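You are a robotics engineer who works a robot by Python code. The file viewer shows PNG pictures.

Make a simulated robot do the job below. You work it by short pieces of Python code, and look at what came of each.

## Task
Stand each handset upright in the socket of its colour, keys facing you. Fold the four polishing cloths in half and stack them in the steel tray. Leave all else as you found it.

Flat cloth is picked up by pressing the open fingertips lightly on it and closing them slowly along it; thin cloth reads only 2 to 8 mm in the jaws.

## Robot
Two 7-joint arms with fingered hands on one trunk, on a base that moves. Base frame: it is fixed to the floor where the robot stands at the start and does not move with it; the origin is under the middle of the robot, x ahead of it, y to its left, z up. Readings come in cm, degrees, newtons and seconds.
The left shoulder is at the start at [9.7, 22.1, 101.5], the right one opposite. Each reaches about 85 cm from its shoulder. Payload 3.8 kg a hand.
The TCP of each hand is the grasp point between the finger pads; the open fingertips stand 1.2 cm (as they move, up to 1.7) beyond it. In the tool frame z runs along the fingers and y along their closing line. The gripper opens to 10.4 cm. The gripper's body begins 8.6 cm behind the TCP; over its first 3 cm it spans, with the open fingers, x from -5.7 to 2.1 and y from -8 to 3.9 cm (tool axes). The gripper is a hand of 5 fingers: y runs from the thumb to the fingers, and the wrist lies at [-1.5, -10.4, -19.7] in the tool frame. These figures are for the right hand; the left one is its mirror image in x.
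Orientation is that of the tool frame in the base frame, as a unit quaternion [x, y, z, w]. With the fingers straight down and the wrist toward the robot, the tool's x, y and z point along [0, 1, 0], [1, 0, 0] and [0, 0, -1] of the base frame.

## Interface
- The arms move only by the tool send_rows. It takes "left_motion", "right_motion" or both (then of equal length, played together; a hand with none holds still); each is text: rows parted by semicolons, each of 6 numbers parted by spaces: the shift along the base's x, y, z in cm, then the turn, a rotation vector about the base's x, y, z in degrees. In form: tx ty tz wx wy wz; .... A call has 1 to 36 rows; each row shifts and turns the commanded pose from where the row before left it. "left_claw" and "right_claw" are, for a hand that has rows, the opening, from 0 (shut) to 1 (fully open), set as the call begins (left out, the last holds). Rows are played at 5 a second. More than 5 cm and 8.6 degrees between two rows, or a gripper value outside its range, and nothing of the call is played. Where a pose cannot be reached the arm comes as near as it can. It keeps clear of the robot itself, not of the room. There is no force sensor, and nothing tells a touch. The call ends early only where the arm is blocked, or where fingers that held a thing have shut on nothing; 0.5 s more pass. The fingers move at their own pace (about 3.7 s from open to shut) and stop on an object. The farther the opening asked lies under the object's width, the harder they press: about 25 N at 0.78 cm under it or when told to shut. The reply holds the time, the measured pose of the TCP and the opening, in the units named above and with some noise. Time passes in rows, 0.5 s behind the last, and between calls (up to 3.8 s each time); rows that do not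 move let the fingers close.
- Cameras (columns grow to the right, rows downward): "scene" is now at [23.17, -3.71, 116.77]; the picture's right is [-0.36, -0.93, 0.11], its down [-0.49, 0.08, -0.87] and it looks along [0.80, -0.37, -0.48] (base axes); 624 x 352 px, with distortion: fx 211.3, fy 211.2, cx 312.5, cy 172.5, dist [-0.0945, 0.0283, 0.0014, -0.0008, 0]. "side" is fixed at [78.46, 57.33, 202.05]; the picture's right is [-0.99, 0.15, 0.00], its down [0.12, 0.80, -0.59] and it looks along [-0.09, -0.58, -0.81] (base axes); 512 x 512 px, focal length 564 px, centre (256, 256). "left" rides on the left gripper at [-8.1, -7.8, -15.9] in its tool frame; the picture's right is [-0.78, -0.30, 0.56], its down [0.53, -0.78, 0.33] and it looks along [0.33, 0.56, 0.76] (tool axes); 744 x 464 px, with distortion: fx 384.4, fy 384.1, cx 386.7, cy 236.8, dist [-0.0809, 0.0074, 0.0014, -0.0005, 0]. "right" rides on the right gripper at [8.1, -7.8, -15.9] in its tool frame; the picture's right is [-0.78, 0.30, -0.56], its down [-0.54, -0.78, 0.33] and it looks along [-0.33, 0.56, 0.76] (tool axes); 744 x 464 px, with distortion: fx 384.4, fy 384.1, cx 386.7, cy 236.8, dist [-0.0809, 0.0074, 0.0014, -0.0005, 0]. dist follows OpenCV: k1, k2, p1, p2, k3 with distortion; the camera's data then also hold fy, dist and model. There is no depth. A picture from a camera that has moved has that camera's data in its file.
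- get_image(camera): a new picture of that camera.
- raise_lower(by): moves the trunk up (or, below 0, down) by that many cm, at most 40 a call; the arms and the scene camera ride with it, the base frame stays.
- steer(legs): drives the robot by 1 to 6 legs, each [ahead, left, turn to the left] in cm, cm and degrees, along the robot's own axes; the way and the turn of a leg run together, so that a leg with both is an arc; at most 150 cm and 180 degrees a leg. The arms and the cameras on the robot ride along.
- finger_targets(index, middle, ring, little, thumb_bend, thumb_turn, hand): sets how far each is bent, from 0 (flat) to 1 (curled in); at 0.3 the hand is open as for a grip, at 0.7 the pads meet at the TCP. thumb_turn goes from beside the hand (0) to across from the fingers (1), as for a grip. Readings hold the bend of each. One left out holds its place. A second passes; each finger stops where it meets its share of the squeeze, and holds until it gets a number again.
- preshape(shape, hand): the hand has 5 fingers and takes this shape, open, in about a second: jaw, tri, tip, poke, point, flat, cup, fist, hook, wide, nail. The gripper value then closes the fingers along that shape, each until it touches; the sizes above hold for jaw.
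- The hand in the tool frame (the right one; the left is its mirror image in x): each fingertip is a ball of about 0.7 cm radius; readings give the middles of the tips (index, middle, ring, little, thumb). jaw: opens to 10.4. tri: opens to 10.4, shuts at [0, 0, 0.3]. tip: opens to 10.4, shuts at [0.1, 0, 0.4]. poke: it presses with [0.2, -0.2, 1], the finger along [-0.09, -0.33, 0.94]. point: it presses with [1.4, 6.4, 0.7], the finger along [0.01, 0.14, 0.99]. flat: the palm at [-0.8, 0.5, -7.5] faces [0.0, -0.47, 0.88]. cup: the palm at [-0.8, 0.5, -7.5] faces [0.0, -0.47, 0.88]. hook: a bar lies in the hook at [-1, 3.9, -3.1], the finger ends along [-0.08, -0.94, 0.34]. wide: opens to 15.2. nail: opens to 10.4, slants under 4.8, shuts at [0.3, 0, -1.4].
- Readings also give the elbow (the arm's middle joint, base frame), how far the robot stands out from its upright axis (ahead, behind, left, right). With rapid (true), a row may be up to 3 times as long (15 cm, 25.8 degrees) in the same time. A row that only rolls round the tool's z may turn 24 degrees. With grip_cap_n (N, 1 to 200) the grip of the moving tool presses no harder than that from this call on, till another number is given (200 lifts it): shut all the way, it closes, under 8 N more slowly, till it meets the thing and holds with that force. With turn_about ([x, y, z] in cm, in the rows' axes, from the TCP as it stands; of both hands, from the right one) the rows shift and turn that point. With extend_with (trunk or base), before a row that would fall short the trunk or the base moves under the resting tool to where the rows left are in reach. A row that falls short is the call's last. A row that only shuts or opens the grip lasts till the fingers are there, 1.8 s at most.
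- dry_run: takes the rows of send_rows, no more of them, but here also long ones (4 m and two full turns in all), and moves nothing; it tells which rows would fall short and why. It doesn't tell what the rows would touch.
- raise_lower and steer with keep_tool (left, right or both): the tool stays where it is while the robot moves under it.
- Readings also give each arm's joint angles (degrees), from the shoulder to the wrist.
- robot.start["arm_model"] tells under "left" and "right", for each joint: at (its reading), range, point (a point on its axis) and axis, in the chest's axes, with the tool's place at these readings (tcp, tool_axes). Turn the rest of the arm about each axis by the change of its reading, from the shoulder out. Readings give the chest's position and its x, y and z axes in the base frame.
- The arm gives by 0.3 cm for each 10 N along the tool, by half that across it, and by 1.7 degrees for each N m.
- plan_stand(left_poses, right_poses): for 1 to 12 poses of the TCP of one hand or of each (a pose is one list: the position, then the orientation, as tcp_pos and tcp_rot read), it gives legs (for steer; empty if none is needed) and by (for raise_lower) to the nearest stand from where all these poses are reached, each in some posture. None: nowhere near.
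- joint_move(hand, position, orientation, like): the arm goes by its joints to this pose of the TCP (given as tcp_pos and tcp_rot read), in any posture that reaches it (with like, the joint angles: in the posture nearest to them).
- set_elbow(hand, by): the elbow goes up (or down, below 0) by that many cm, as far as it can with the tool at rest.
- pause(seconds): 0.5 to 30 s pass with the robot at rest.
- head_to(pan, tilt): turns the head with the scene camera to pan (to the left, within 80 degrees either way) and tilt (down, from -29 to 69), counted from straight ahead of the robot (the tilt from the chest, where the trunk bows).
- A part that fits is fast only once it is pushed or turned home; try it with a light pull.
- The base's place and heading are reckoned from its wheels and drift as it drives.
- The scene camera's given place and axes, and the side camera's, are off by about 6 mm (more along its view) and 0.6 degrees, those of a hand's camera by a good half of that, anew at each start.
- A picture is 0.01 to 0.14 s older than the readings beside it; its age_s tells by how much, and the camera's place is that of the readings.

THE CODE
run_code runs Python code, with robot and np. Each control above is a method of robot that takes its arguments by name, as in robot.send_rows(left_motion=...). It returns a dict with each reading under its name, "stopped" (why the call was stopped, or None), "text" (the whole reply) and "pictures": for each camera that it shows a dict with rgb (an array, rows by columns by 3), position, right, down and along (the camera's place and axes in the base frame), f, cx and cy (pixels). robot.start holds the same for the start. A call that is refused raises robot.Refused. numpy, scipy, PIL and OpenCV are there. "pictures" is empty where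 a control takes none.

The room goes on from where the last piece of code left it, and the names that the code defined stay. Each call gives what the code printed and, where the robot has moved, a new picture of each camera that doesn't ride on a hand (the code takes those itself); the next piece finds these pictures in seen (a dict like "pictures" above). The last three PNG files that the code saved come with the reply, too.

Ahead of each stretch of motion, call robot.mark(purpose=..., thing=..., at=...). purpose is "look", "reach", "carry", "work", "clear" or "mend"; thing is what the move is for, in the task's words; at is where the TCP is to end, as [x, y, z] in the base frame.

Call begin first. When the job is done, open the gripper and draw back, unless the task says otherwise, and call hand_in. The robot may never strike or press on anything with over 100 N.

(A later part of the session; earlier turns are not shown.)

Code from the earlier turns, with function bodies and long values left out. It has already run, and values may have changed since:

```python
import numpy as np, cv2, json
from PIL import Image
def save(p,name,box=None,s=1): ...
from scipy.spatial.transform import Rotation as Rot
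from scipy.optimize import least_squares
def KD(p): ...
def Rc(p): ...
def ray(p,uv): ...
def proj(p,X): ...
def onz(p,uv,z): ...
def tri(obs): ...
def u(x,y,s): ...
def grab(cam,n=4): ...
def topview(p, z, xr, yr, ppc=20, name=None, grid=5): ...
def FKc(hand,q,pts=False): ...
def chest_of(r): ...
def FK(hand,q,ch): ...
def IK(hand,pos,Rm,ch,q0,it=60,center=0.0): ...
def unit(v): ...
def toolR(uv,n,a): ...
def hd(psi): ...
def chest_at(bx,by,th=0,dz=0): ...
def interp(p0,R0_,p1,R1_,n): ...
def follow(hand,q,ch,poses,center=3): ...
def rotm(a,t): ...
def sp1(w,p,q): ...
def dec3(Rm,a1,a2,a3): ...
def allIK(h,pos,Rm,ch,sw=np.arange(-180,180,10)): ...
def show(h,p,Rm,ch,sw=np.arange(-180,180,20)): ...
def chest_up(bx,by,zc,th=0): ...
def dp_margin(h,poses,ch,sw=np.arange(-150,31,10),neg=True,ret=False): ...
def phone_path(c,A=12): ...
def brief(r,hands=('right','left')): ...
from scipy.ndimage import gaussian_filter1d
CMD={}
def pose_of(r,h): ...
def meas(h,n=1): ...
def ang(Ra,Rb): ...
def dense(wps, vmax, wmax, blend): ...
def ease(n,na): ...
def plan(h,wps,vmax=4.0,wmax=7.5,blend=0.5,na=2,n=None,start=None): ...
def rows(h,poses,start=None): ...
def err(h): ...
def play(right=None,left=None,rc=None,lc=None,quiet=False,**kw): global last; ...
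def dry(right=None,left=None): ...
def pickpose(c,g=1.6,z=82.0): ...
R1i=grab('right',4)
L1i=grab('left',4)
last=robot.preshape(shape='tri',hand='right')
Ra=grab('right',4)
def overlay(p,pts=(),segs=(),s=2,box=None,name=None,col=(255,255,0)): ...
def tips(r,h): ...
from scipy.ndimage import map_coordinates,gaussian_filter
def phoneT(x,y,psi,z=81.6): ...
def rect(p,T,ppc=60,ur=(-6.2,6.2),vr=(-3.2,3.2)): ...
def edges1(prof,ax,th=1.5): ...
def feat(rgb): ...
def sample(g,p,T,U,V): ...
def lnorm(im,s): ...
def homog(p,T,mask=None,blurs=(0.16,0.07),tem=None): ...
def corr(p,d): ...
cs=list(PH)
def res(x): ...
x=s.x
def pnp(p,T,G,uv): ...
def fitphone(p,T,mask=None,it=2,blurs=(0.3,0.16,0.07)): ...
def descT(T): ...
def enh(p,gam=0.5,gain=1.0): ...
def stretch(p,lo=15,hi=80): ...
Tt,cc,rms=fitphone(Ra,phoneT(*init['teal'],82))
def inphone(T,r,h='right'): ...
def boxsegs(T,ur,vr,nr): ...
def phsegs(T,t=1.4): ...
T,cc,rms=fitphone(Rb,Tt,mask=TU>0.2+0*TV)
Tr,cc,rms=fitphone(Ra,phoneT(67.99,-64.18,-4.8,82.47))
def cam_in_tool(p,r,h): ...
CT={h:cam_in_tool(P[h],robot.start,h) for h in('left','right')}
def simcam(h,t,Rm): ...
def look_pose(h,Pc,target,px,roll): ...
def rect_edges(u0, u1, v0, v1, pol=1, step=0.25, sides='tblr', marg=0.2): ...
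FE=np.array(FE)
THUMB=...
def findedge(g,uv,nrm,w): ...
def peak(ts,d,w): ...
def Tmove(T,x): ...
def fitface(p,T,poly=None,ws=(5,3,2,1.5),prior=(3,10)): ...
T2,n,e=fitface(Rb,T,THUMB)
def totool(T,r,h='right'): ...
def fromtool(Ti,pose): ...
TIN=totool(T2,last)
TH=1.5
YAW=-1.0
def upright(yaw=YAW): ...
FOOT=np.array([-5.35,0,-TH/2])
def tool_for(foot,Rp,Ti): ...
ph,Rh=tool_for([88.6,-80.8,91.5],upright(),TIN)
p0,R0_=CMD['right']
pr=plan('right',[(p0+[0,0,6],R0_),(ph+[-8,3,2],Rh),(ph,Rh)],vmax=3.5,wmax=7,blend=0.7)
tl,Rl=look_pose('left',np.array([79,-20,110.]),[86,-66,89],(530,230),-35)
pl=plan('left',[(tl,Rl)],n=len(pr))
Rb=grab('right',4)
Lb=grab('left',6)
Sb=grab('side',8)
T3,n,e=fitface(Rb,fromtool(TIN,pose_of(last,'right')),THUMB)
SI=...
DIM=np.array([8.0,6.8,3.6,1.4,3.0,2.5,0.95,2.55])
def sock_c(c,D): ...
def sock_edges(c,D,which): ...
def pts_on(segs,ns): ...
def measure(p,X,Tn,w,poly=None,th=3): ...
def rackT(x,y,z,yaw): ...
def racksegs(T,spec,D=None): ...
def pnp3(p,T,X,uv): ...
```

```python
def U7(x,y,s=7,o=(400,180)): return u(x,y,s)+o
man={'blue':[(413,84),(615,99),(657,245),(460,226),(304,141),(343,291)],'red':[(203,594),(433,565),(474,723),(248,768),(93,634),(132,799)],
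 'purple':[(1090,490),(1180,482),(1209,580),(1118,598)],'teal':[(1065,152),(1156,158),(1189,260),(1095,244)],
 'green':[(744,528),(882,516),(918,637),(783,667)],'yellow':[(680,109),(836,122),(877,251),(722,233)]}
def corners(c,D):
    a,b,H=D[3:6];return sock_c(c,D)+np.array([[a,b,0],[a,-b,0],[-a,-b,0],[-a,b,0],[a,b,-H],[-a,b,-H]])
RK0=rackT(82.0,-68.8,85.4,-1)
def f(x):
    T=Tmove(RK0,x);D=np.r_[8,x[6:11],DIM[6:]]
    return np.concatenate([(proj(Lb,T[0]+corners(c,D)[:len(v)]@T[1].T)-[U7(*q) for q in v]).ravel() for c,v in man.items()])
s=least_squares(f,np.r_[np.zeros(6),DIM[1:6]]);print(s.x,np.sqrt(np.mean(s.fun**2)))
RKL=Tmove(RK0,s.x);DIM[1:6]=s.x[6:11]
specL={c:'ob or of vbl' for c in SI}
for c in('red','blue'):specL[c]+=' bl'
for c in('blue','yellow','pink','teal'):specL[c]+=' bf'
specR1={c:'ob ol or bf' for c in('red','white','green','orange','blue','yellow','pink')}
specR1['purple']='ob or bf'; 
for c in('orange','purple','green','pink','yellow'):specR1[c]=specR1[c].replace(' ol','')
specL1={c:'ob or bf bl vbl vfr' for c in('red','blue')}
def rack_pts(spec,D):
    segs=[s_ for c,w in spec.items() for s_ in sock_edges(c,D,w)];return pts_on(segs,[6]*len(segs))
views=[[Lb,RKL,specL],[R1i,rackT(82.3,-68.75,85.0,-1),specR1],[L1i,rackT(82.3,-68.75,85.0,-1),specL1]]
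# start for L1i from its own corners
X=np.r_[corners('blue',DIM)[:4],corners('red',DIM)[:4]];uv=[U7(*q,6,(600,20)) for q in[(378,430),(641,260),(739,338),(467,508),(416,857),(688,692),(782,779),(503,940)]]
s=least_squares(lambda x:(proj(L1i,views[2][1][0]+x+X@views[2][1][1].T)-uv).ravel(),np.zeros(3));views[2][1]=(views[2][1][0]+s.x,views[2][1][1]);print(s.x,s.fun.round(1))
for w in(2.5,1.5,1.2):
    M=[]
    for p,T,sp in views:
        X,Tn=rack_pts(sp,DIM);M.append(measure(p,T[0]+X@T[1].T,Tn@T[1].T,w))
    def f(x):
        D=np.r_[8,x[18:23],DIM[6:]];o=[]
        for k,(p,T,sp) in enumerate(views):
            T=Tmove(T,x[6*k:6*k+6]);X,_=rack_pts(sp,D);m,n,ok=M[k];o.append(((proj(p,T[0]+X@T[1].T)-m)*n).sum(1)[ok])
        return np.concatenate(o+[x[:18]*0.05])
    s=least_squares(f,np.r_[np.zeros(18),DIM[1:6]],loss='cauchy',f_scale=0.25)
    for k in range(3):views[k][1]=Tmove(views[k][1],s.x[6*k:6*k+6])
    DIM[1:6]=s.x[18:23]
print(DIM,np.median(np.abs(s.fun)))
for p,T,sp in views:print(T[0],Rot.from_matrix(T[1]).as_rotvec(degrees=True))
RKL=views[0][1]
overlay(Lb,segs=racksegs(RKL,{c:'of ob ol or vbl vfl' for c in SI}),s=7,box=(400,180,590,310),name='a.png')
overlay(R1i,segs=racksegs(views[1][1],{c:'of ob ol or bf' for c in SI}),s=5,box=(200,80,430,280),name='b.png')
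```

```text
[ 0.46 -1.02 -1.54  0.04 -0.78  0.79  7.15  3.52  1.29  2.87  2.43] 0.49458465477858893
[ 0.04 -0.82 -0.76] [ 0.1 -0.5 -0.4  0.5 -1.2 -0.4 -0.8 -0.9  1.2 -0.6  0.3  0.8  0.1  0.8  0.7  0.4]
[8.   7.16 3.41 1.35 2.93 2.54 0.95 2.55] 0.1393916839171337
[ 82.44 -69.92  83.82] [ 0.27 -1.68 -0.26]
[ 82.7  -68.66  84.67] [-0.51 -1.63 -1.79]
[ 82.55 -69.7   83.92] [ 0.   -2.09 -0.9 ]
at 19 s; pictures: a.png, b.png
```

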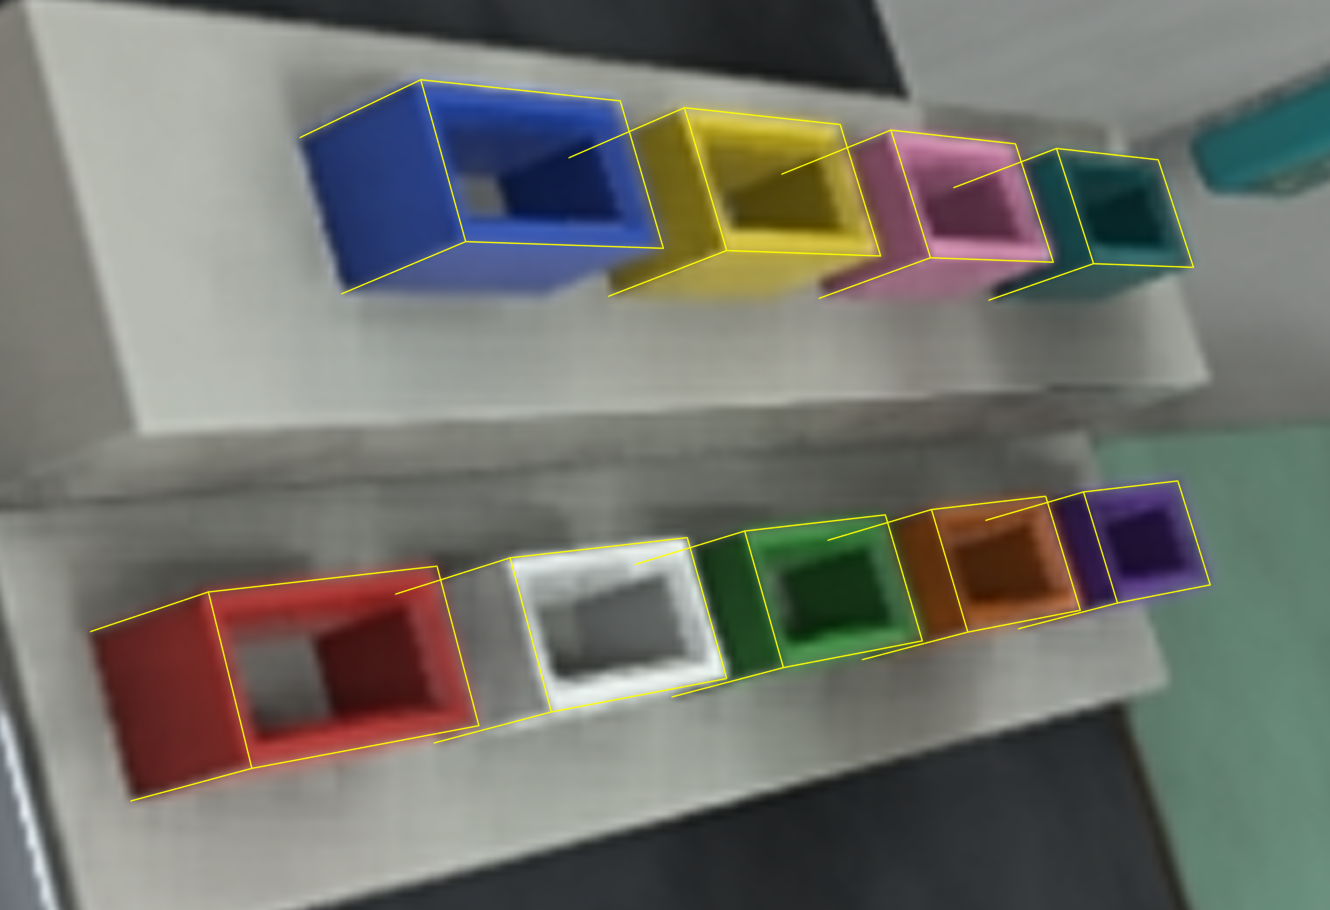

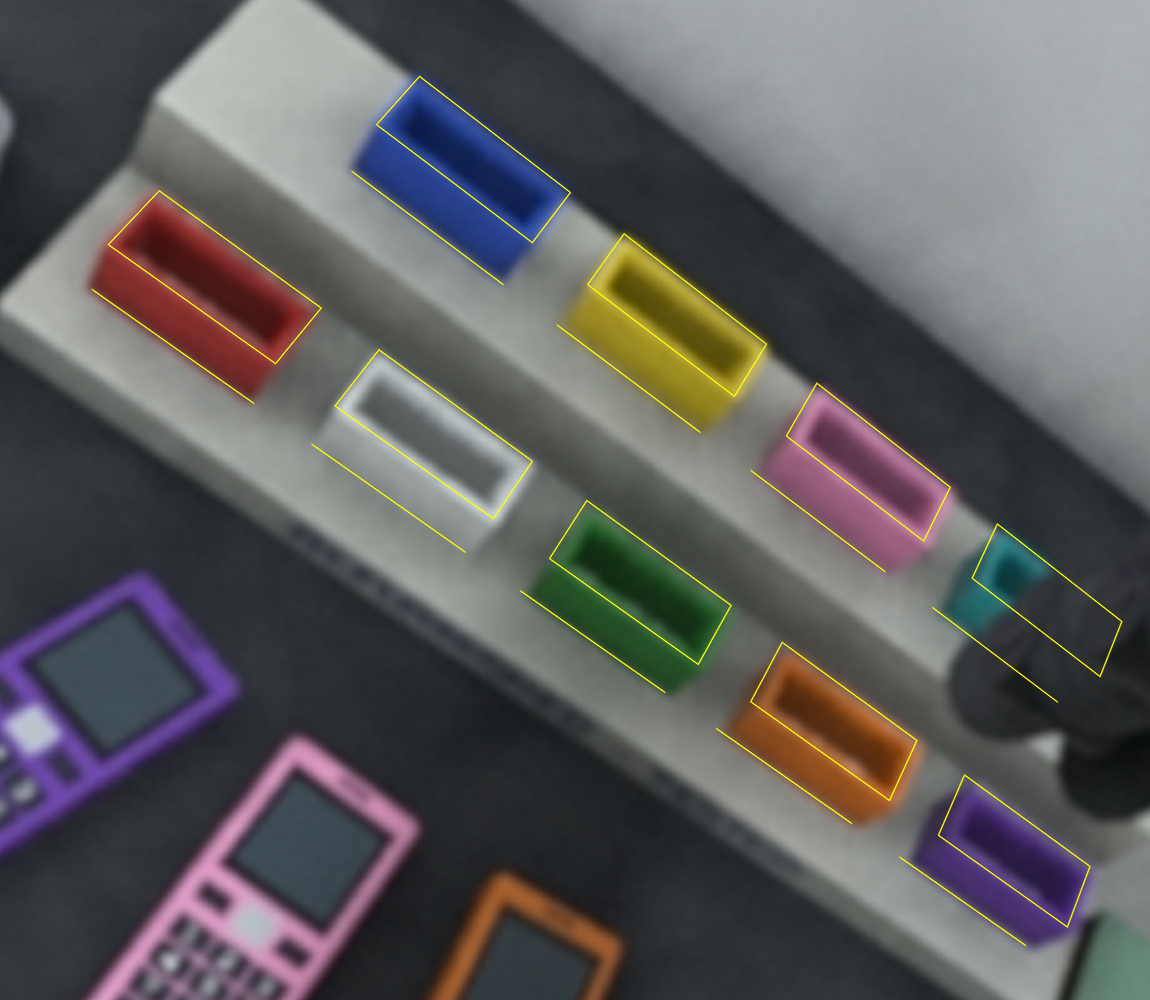

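```python
DIM=np.array([8.0,7.1,3.5,1.29,2.87,2.43,1.03,2.6])
X=np.vstack([corners(c,DIM)[:len(v)] for c,v in man.items()]);uv=[U7(*q) for v in man.values() for q in v]
RKL,rs=pnp3(Lb,RK0,X,uv);print(RKL[0],Rot.from_matrix(RKL[1]).as_rotvec(degrees=True),np.sqrt(np.mean(rs**2)))
def Tinv(T): return -T[1].T@T[0],T[1].T
def Tmul(A_,B_): return A_[0]+A_[1]@B_[0],A_[1]@B_[1]
a,b,H=DIM[3:6];o=sock_c('teal',DIM)
U8=lambda x,y:U7(x,y,8,(440,370))
ptsR=[(o+[a,b,0],U8(167,541)),(o+[-a,b,0],U8(470,577)),(o+[-a,b,-H],U8(636,671))]
linesR=[(o+[-a,b,0],o+[-a,-b,0],U8(512,256)),(o+[-a,b,-H],o+[-a,-b,-H],U8(692,172)),(o+[a,b,0],o+[a,-b,0],U8(192,388))]
def lineres(p,A_,B_,uv):
    q=proj(p,np.linspace(A_,B_,9));i=np.argsort(np.linalg.norm(q-uv,axis=1))[:2];i.sort();d=unit(q[i[1]]-q[i[0]]);return d[0]*(uv-q[i[0]])[1]-d[1]*(uv-q[i[0]])[0]
RK1=rackT(82.0,-68.8,85.0,-1)
def f(x):
    T=Tmove(RK1,x);w=lambda X:T[0]+T[1]@X
    return np.r_[np.ravel([proj(Rb,w(X))-q for X,q in ptsR]),[lineres(Rb,w(A_),w(B_),q) for A_,B_,q in linesR],x[3:]*0.3]
s=least_squares(f,np.zeros(6));RKR=Tmove(RK1,s.x);print(s.x,s.fun)
print('socket in right frame',RKR[0]+RKR[1]@o)
Prk=Tmul(Tinv(RKR),T3);print('foot vs socket',Prk[0]+Prk[1]@FOOT-o,Prk[1])
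overlay(Lb,segs=phsegs(Tmul(RKL,Prk),TH)+racksegs(RKL,{'teal':'of ob ol or'}),s=9,box=(540,155,680,235),name='a.png')
save(Lb,'b.png',(540,155,680,235),9)
```

```text
[ 82.46 -69.62  83.98] [ 0.18 -0.68 -0.18] 0.49982139667227987
[-0.13  0.16  0.57  0.22 -2.69  0.42] [-0.03 -0.24 -0.28  0.11  0.37  0.11  0.2   0.1  -0.26  0.07 -0.81  0.13]
socket in right frame [ 88.68 -80.73  89.35]
foot vs socket [ 0.34 -0.23  2.18] [[ 0.04  0.01 -1.  ]
 [ 0.01  1.    0.01]
 [ 1.   -0.01  0.04]]
at 19 s; pictures: a.png, b.png
```

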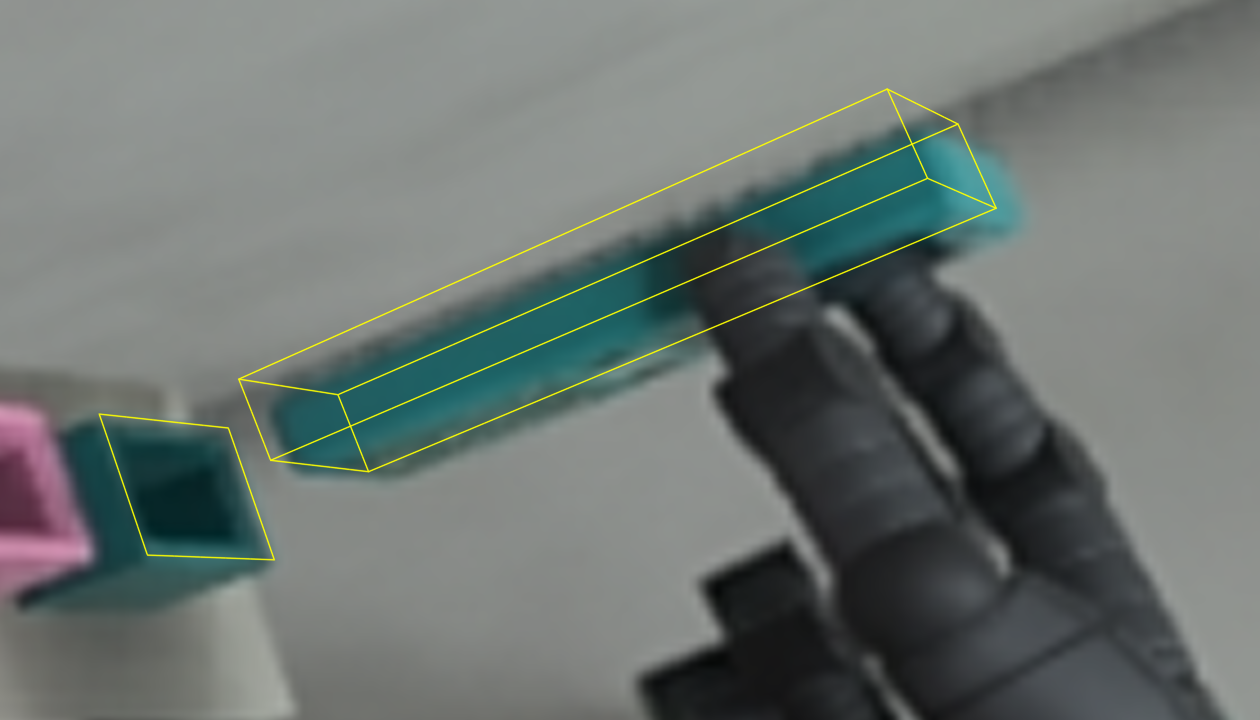

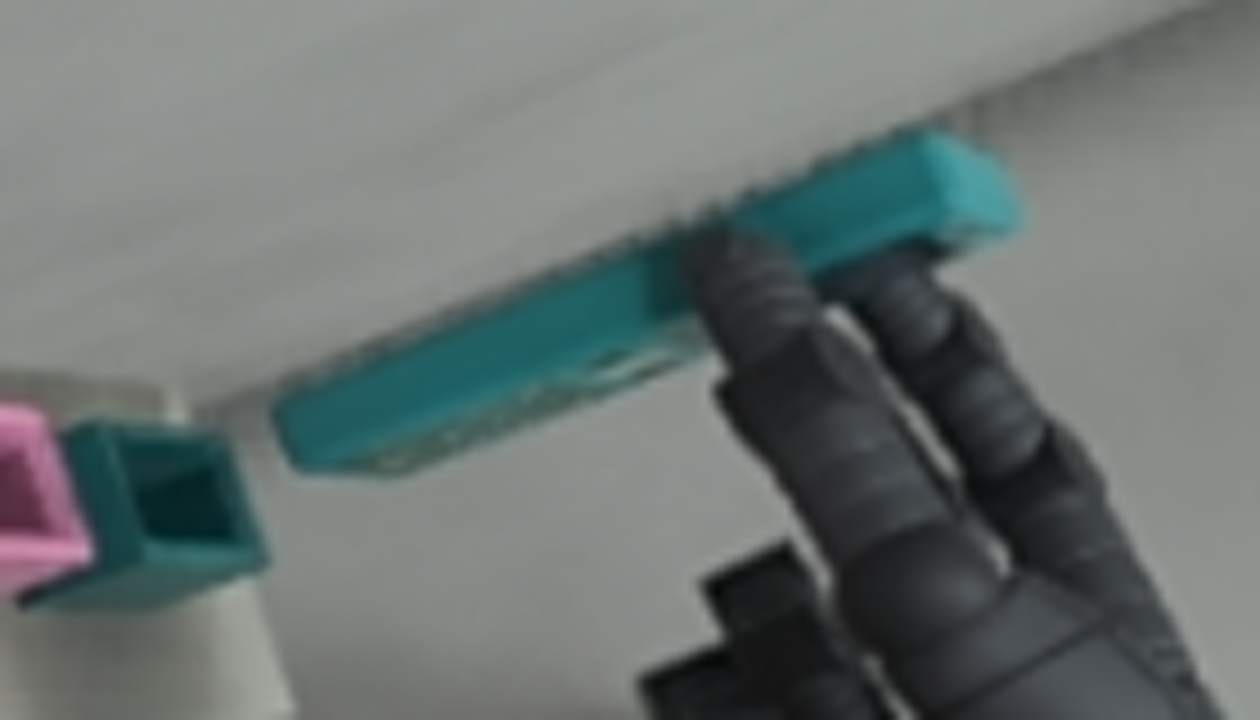

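```python
DIM=np.array([8.0,7.16,3.41,1.34,2.93,2.52,1.06,2.65]);RKL=views[0][1];TH=1.4;FOOT=np.array([-5.35,0,-TH/2])
a,b,H=DIM[3:6];o=sock_c('teal',DIM)
ptsR=[(o+[a,b,0],U8(167,541)),(o+[-a,b,0],U8(470,577)),(o+[-a,b,-H],U8(636,671))]
linesR=[(o+[-a,b,0],o+[-a,-b,0],U8(512,256)),(o+[-a,b,-H],o+[-a,-b,-H],U8(692,172)),(o+[a,b,0],o+[a,-b,0],U8(192,388))]
s=least_squares(f,np.zeros(6));RKR=Tmove(RK1,s.x);print(s.x,'socket',RKR[0]+RKR[1]@o)
Prk=Tmul(Tinv(RKR),T3);print('foot vs socket',Prk[0]+Prk[1]@FOOT-o)
p0,R0_=CMD['right']
r=play(plan('right',[(p0+[0.2,0.05,-2.3],R0_)],vmax=0.9,na=1))
Rb=grab('right',4);Lb=grab('left',6)
T3,n,e=fitface(Rb,fromtool(TIN,pose_of(last,'right')),THUMB); print(descT(T3),n,e)
Prk=Tmul(Tinv(RKR),T3);print('foot vs socket',Prk[0]+Prk[1]@FOOT-o)
overlay(Lb,segs=phsegs(Tmul(RKL,Prk),TH),s=10,box=(530,165,660,235),name='a.png')
save(Lb,'b.png',(530,180,610,235),14)
overlay(Rb,segs=phsegs(T3,TH)+racksegs(RKR,{'teal':'of ob ol or bf vfl'}),s=6,box=(400,330,560,464),name='c.png')
```

```text
[ 0.38 -0.07 -0.09  0.23 -2.66  0.42] socket [ 89.26 -80.95  88.59]
foot vs socket [-0.25 -0.    2.96]
t=20.6 right 4 rows; at [88.51, -81.31, 96.41] err [ 0.15 -0.08 -0.01] [ 0.2 -0.1 -0.2] open 3.88 q [ 36.  30.  -2.  55. -49. -24. 164.]
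c=[ 88.35 -80.86  94.54] top=[-0.007, 0.003, 1.0] normal=[-1.0, 0.025, -0.007] psi=157.7 55 0.04197136303333091
foot vs socket [-0.14  0.06  0.61]
at 21 s; pictures: scene, side, a.png, b.png, c.png
```

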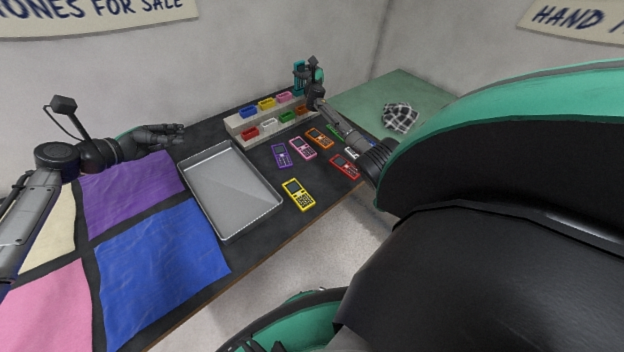

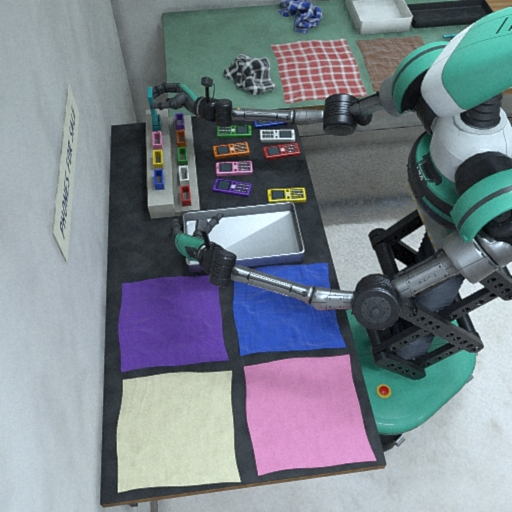

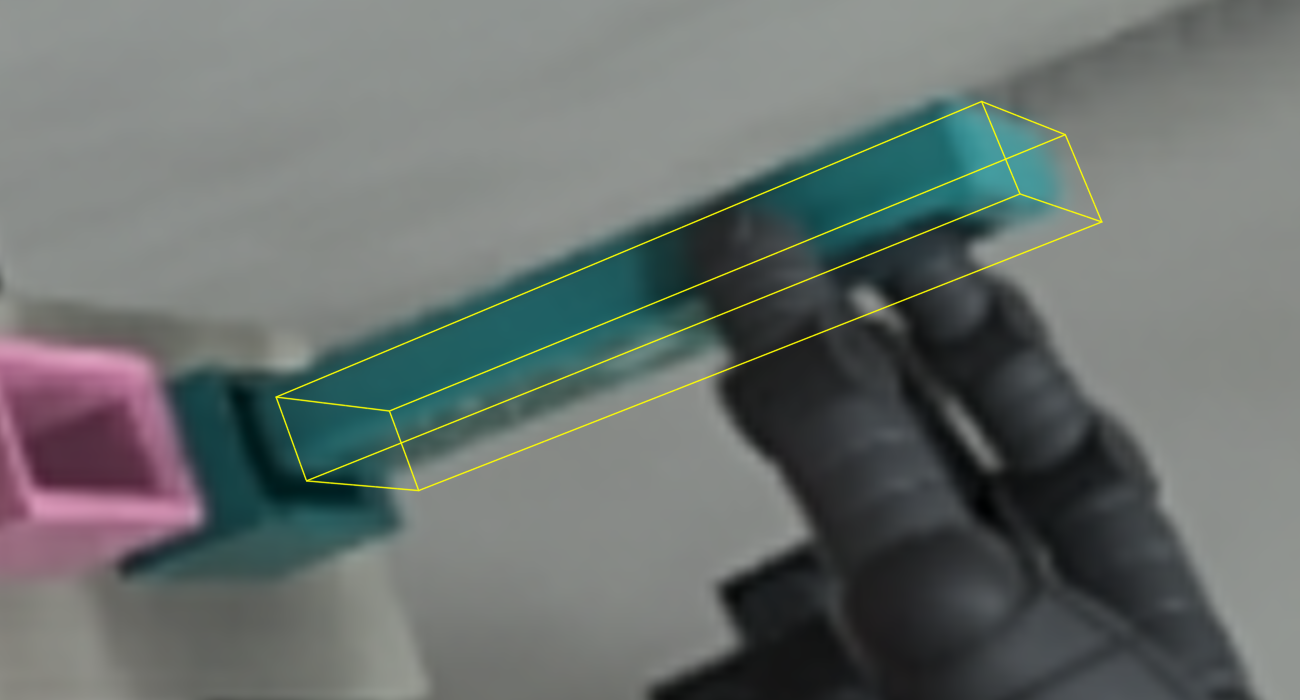

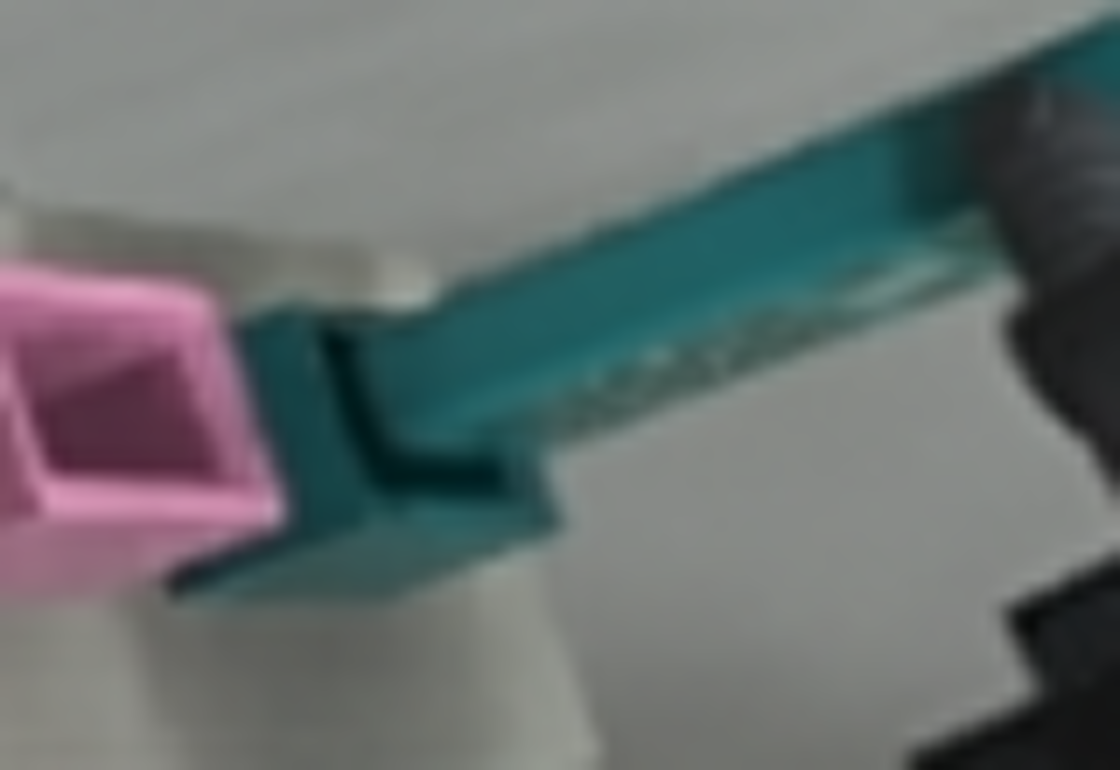

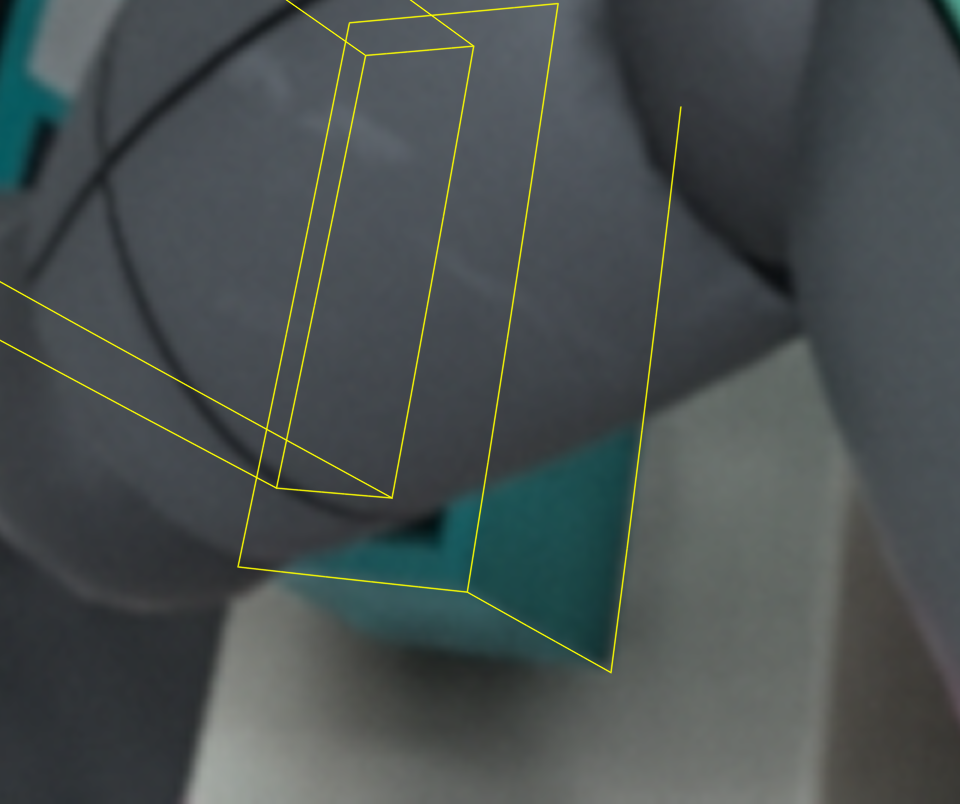

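```python
p0,R0_=CMD['right']
r=play(plan('right',[(p0+[-0.08,0,-2.75],R0_)],vmax=0.7,na=1))
Rb=grab('right',4);Lb=grab('left',6)
T3,n,e=fitface(Rb,fromtool(TIN,pose_of(last,'right')),THUMB); print(descT(T3),n,e,totool(T3,last)[0])
Prk=Tmul(Tinv(RKR),T3);print('foot vs socket',Prk[0]+Prk[1]@FOOT-o)
overlay(Lb,segs=phsegs(Tmul(RKL,Prk),TH),s=10,box=(530,165,660,245),name='a.png')
save(Rb,'b.png',(260,200,620,464),3)
```

```text
t=22.1 right 5 rows; at [88.3, -81.3, 93.83] err [ 0.02 -0.07  0.16] [-0.  -0.1 -0.2] open 3.88 q [ 38.  23.   9.  50. -66. -17. 167.]
c=[ 88.17 -80.86  91.99] top=[-0.022, 0.006, 1.0] normal=[-0.999, 0.025, -0.022] psi=164.4 59 0.05316772334720503 [-1.85 -0.41  0.09]
foot vs socket [-0.36  0.04 -1.92]
at 22 s; pictures: scene, side, a.png, b.png
```

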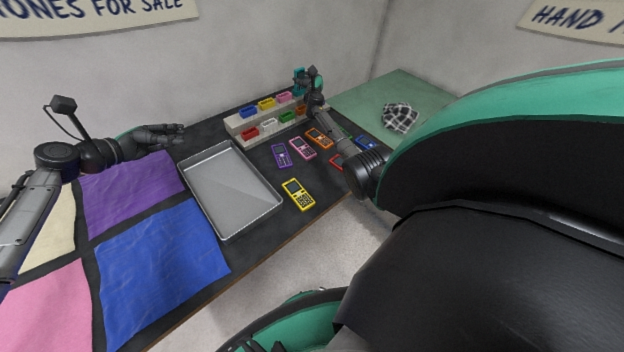

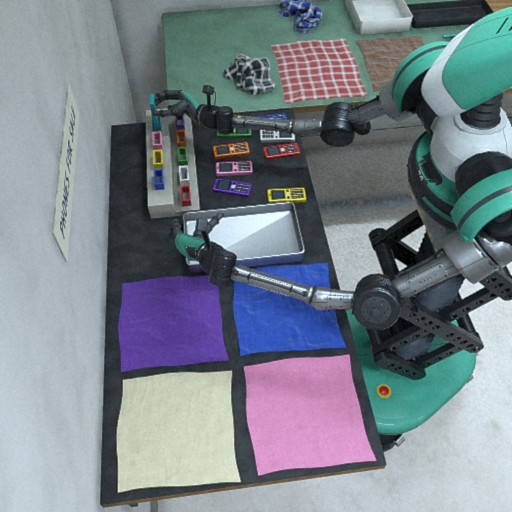

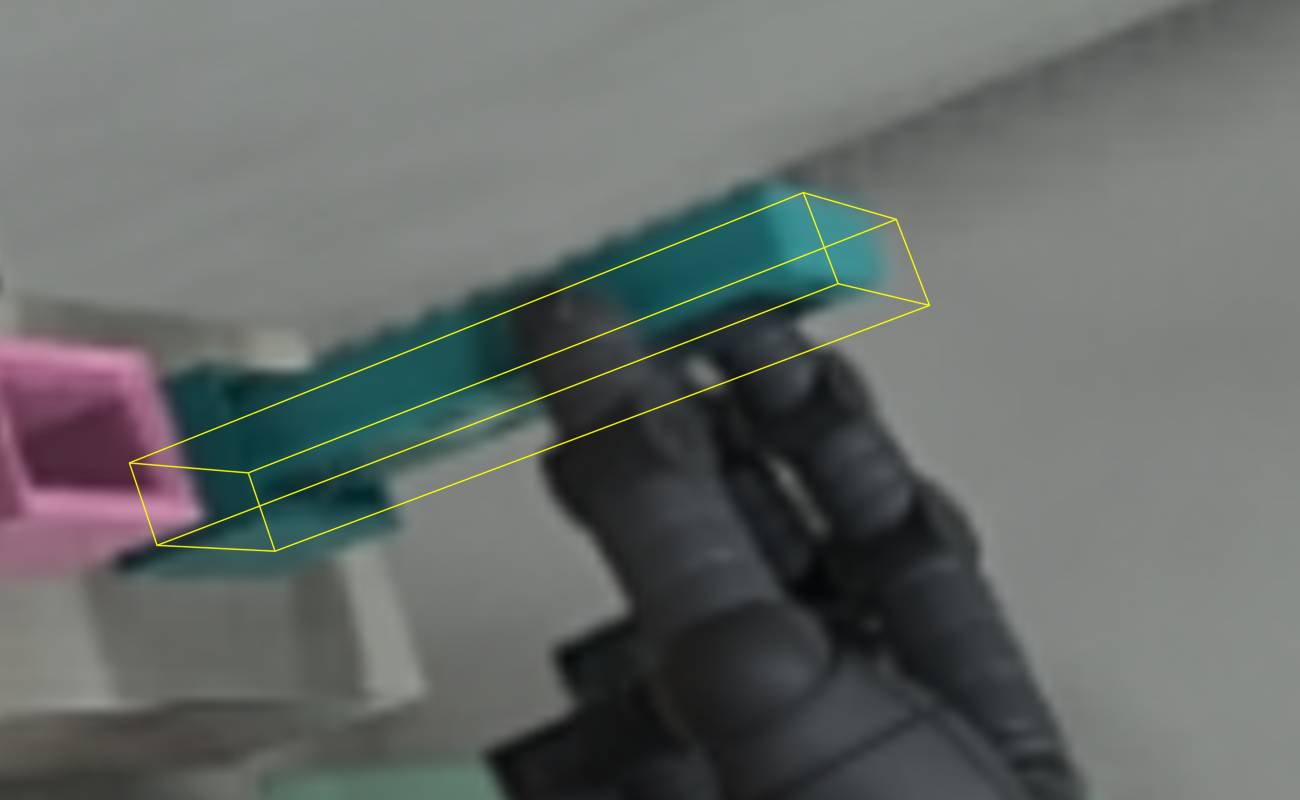

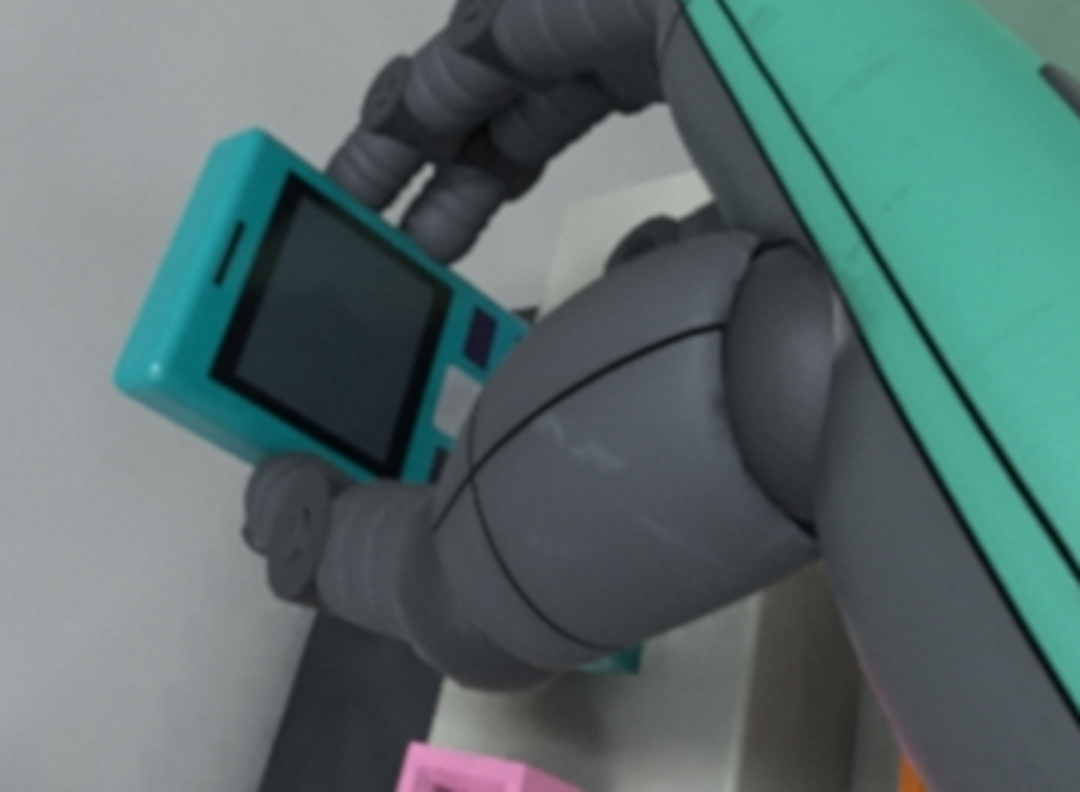

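```python
PT={c:phoneT(x[17+3*i]+0.9,x[18+3*i]+0.25,x[19+3*i],82.3) for i,c in enumerate(cs)}   # rough poses in the right hand's frame
def psi_of(T): return np.degrees(np.arctan2(T[1][1,0],T[1][0,0]))
def grasp_pose(T,g=1.6,off=-0.42,a=6,depth=0.22):
    ps=psi_of(T);uu=hd(ps);lf=np.cross([0,0,1],uu)
    p=T[0]+g*T[1][:,0]+off*lf+[0,0,-depth]      # off<0: TCP to the handset's right
    return p,toolR(uu,[0,0,1],a)
def release(w=0.56,up=0.1):
    p0,R0_=CMD['right']; return play([(p0+[0,0,up],R0_)]*3,rc=w)
SEAT={'teal':(last['right_tcp_pos'],T3)}
robot.mark(purpose='clear',thing='teal handset',at=(CMD['right'][0]+[-5,0,1]).round(1).tolist())
release()
p0,R0_=CMD['right']
pg,Rg=grasp_pose(PT['pink'])
pa=plan('right',[(p0+[-5,0,1],R0_),(pg+[0,0,8],Rg),(pg+[0,0,4],Rg)],vmax=3.5,wmax=7.5,blend=0.6)
robot.mark(purpose='reach',thing='pink handset',at=pg.round(1).tolist())
r=play(pa)
Rb=grab('right',4);Lb=grab('left',6)
THO=np.array([(325,372),(400,372),(405,350),(420,315),(450,290),(490,275),(560,262),(744,300),(744,464),(325,464)],np.float32)
T,cc,rms=fitphone(Rb,PT['pink']);T,n,e=fitface(Rb,T,THO);print(descT(T),n,e)
overlay(enh(Rb,.8),segs=phsegs(T,TH),s=1.6,name='a.png');save(Lb,'b.png',(400,140,700,320),4)
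```

```text
t=23.1 right 3 rows; at [88.41, -81.23, 93.85] err [ 0.13 -0.    0.08] [ 0.1  0.1 -0.2] open 5.58 q [ 38.  22.  11.  50. -66. -16. 165.]
t=27.0 right 17 rows; at [69.59, -64.61, 86.16] err [0.1  0.1  0.08] [-0. -0.  0.] open 5.88 q [  36.   13.   -2.   78.  -27. -112.   77.]
c=[ 67.89 -64.24  82.29] top=[0.995, -0.092, 0.025] normal=[-0.025, 0.003, 1.0] psi=-5.3 89 0.05307952682372809
at 27 s; pictures: scene, side, a.png, b.png
```

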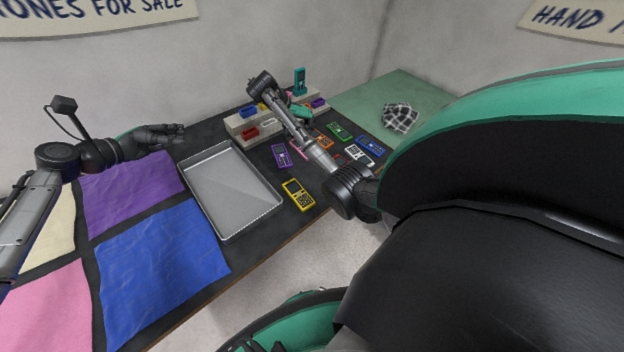

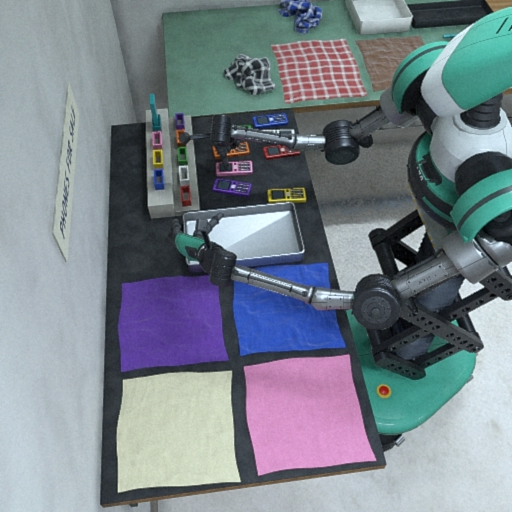

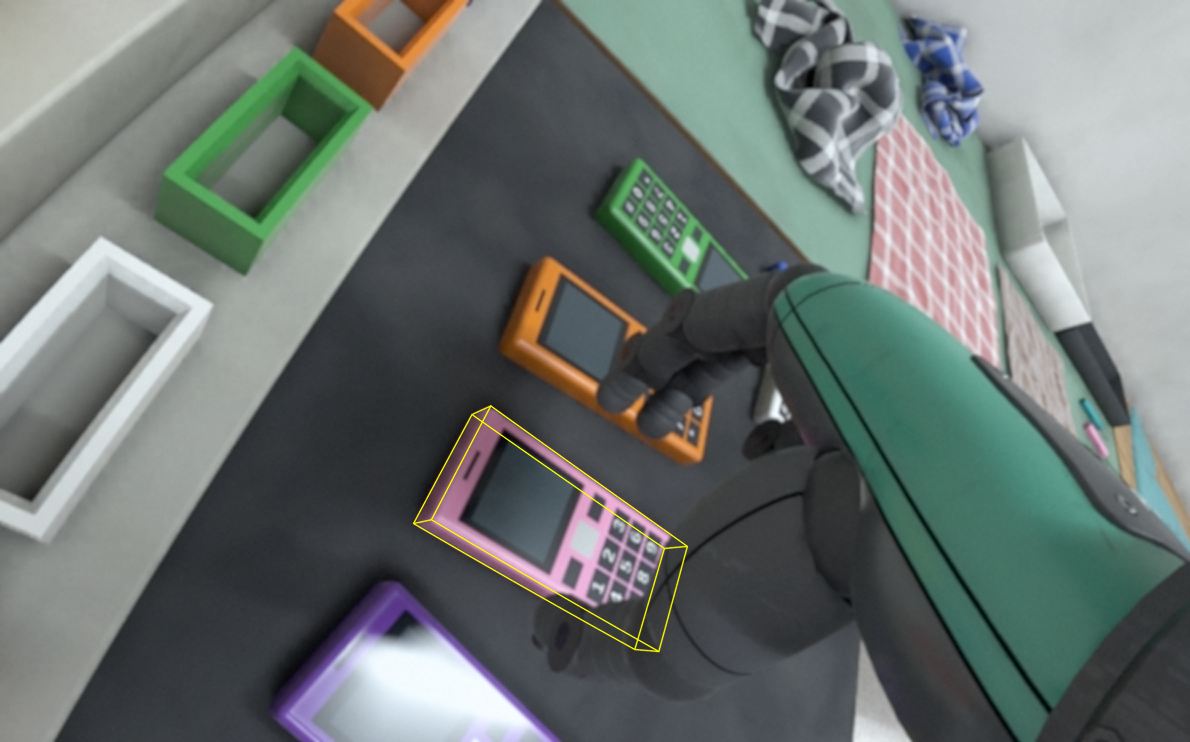

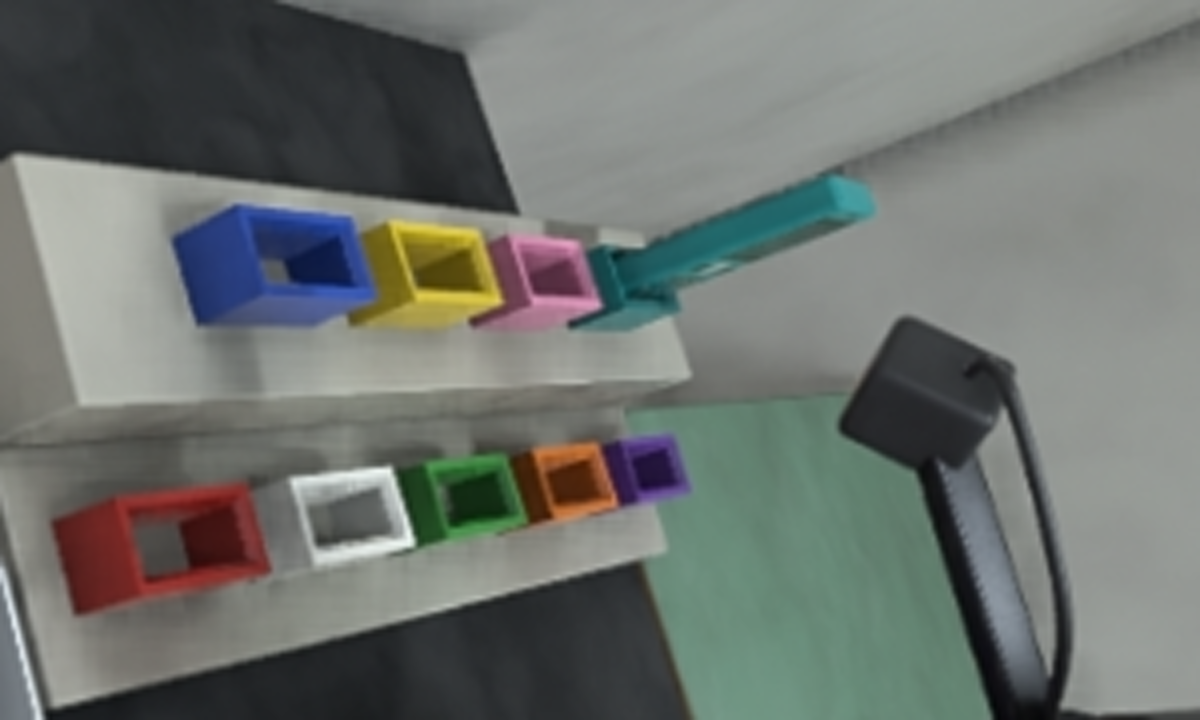

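```python
def meanpose(h,p):   # tool pose that belongs to an averaged hand picture
    Rm=Rc(p).T@CT[h][1]; U_,_,V_=np.linalg.svd(Rm);Rm=U_@V_
    return p['position']-Rm@CT[h][0],Rm
def intool(T,p): return Tmul(Tinv(meanpose('right',p)),T)
def pick(T,p,g=1.6,off=-0.42,a=6,depth=0.3,show=True):
    global TIN,Rb
    pg,Rg=grasp_pose(T,g,off,a,depth)
    e=meanpose('right',p)[0]-CMD['right'][0]
    pg=pg-np.clip(e,-.15,.15)*0.7
    play(plan('right',[(pg+[0,0,2.2],Rg),(pg,Rg)],vmax=1.5,na=1,blend=0.3))
    play([(pg,Rg)]*4,rc=0.3,grip_cap_n=20)
    Rb=grab('right',4)
    T2,n,e=fitface(Rb,T,THUMB,ws=(9,6,3,2,1.5)); TIN=intool(T2,Rb)
    print('held',descT(T2),n,round(e,2),'\n in tool',TIN[0],'tips',inphone(T2,last)[[0,1,4]].tolist())
    if show: overlay(enh(Rb,0.7),segs=phsegs(T2,TH)+boxsegs(T2,(0.552,4.546),(-1.835,1.835),(0,0)),s=2.5,box=(200,150,600,464),name='a.png')
    return T2
T2=pick(T,Rb)
```

```text
t=28.2 right 4 rows; at [69.47, -64.93, 82.02] err [ 0.12 -0.02  0.05] [-0. -0.  0.] open 5.88 q [  34.   12.   -1.   73.  -27. -107.   81.]
t=29.7 right 4 rows; at [69.5, -64.94, 82.05] err [ 0.15 -0.03  0.08] [-0.1 -0.1  0. ] open 3.84 q [  34.   12.   -1.   73.  -27. -107.   81.]
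held c=[ 67.83 -64.3   82.28] top=[0.996, -0.09, 0.025] normal=[-0.024, 0.003, 1.0] psi=-5.2 59 0.05 
 in tool [-1.74 -0.46 -0.05] tips [[2.55, -3.15, -0.84], [0.86, -3.15, -0.59], [1.67, 2.3, -0.56]]
at 30 s; pictures: scene, side, a.png
```

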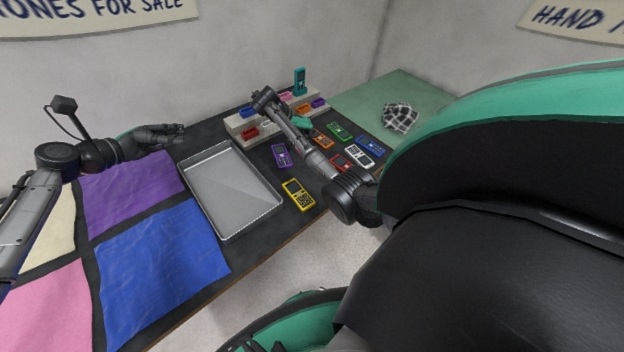

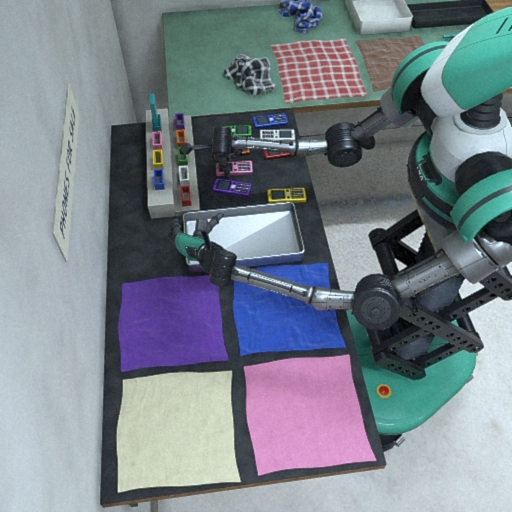

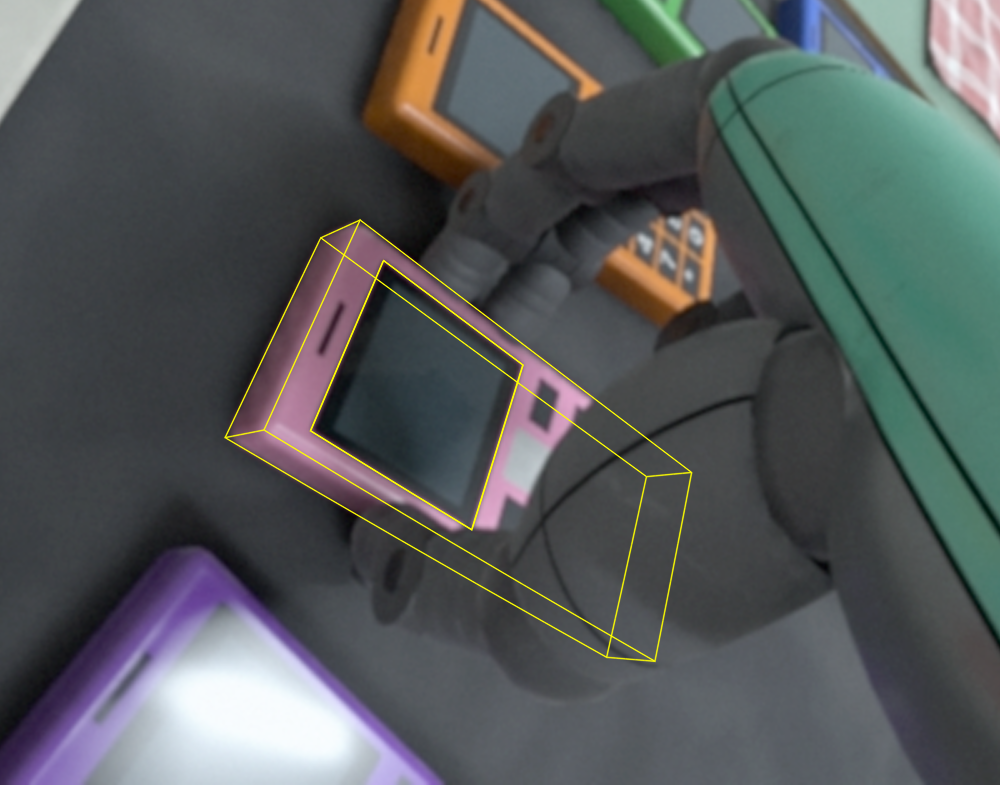

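```python
YAW=-0.9
Rz=Rot.from_euler('z',YAW,degrees=True).as_matrix()
RKR=(np.array([89.0,-80.88,89.1])-Rz@sock_c('teal',DIM),Rz)
def sockpos(c): return RKR[0]+RKR[1]@sock_c(c,DIM)
def footof(T): return T[0]+T[1]@FOOT
def carry_plan(c,hov=1.5,via=None,lift=5):
    ph,Rh=tool_for(sockpos(c)+[-0.1,0.05,hov],upright(YAW),TIN)
    p0,R0_=CMD['right']
    w=[(p0+[0,0,lift],R0_)]+(via or [])+[(ph+[-6,0,2.5],Rh),(ph+[0,0,1.2],Rh),(ph,Rh)]
    return plan('right',w,vmax=3.5,wmax=7.3,blend=0.5)
def check(c,names=('a.png','b.png')):
    global Rb,Lb,T3,TIN
    Rb=grab('right',4);Lb=grab('left',6)
    T3,n,e=fitface(Rb,Tmul(meanpose('right',Rb),TIN),THUMB);TIN=intool(T3,Rb)
    Prk=Tmul(Tinv(RKR),T3);d=footof(Prk)-sock_c(c,DIM)
    print('foot vs socket',d,'top',Prk[1][:,0].round(3).tolist(),'normal',Prk[1][:,2].round(3).tolist(),'fit',n,round(e,2),'in tool',TIN[0])
    TL=Tmul(RKL,Prk); q=proj(Lb,RKL[0]+RKL[1]@sock_c(c,DIM)).round().astype(int);q2=proj(Lb,TL[0]+5.35*TL[1][:,0]).round().astype(int)
    box=(q[0]-35,min(q2[1],q[1])-16,min(743,q2[0]+18),max(q[1],q2[1])+28);s=int(1200/(box[2]-box[0]))
    i1=overlay(Lb,segs=phsegs(TL,TH)+racksegs(RKL,{c:'if ib il ir'}),s=s,box=box);i2=overlay(Lb,s=s,box=box)
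    Image.fromarray(np.vstack([i1,i2])).save(names[0])
    overlay(enh(Rb,.8),segs=phsegs(T3,TH)+racksegs(RKR,{c:'of ob ol or bf vfl'}),s=4,box=(270,220,570,464),name=names[1])
    return d
pa=carry_plan('pink')
print([footof(Tmul(q,TIN)).round(1).tolist() for q in pa][2::2])
robot.mark(purpose='carry',thing='pink handset',at=(pa[-1][0]-[0,0,3.9]).round(1).tolist())
play(pa); d=check('pink')
```

```text
[[63.0, -64.2, 86.4], [65.6, -65.6, 86.9], [68.6, -67.1, 87.5], [72.0, -68.6, 88.4], [75.6, -70.0, 89.6], [79.5, -71.5, 91.2], [83.8, -72.7, 92.7], [88.5, -72.8, 91.3]]
t=33.8 right 18 rows; at [88.76, -73.35, 97.73] err [ 0.17 -0.06  0.06] [ 0.2  0.  -0.1] open 3.84 q [ 33.  12.  13.  68. -53. -26. 143.]
foot vs socket [0.21 0.07 1.63] top [-0.003, -0.01, 1.0] normal [-1.0, 0.004, -0.003] fit 59 0.04 in tool [-1.76 -0.47 -0.02]
at 34 s; pictures: scene, side, a.png, b.png
```

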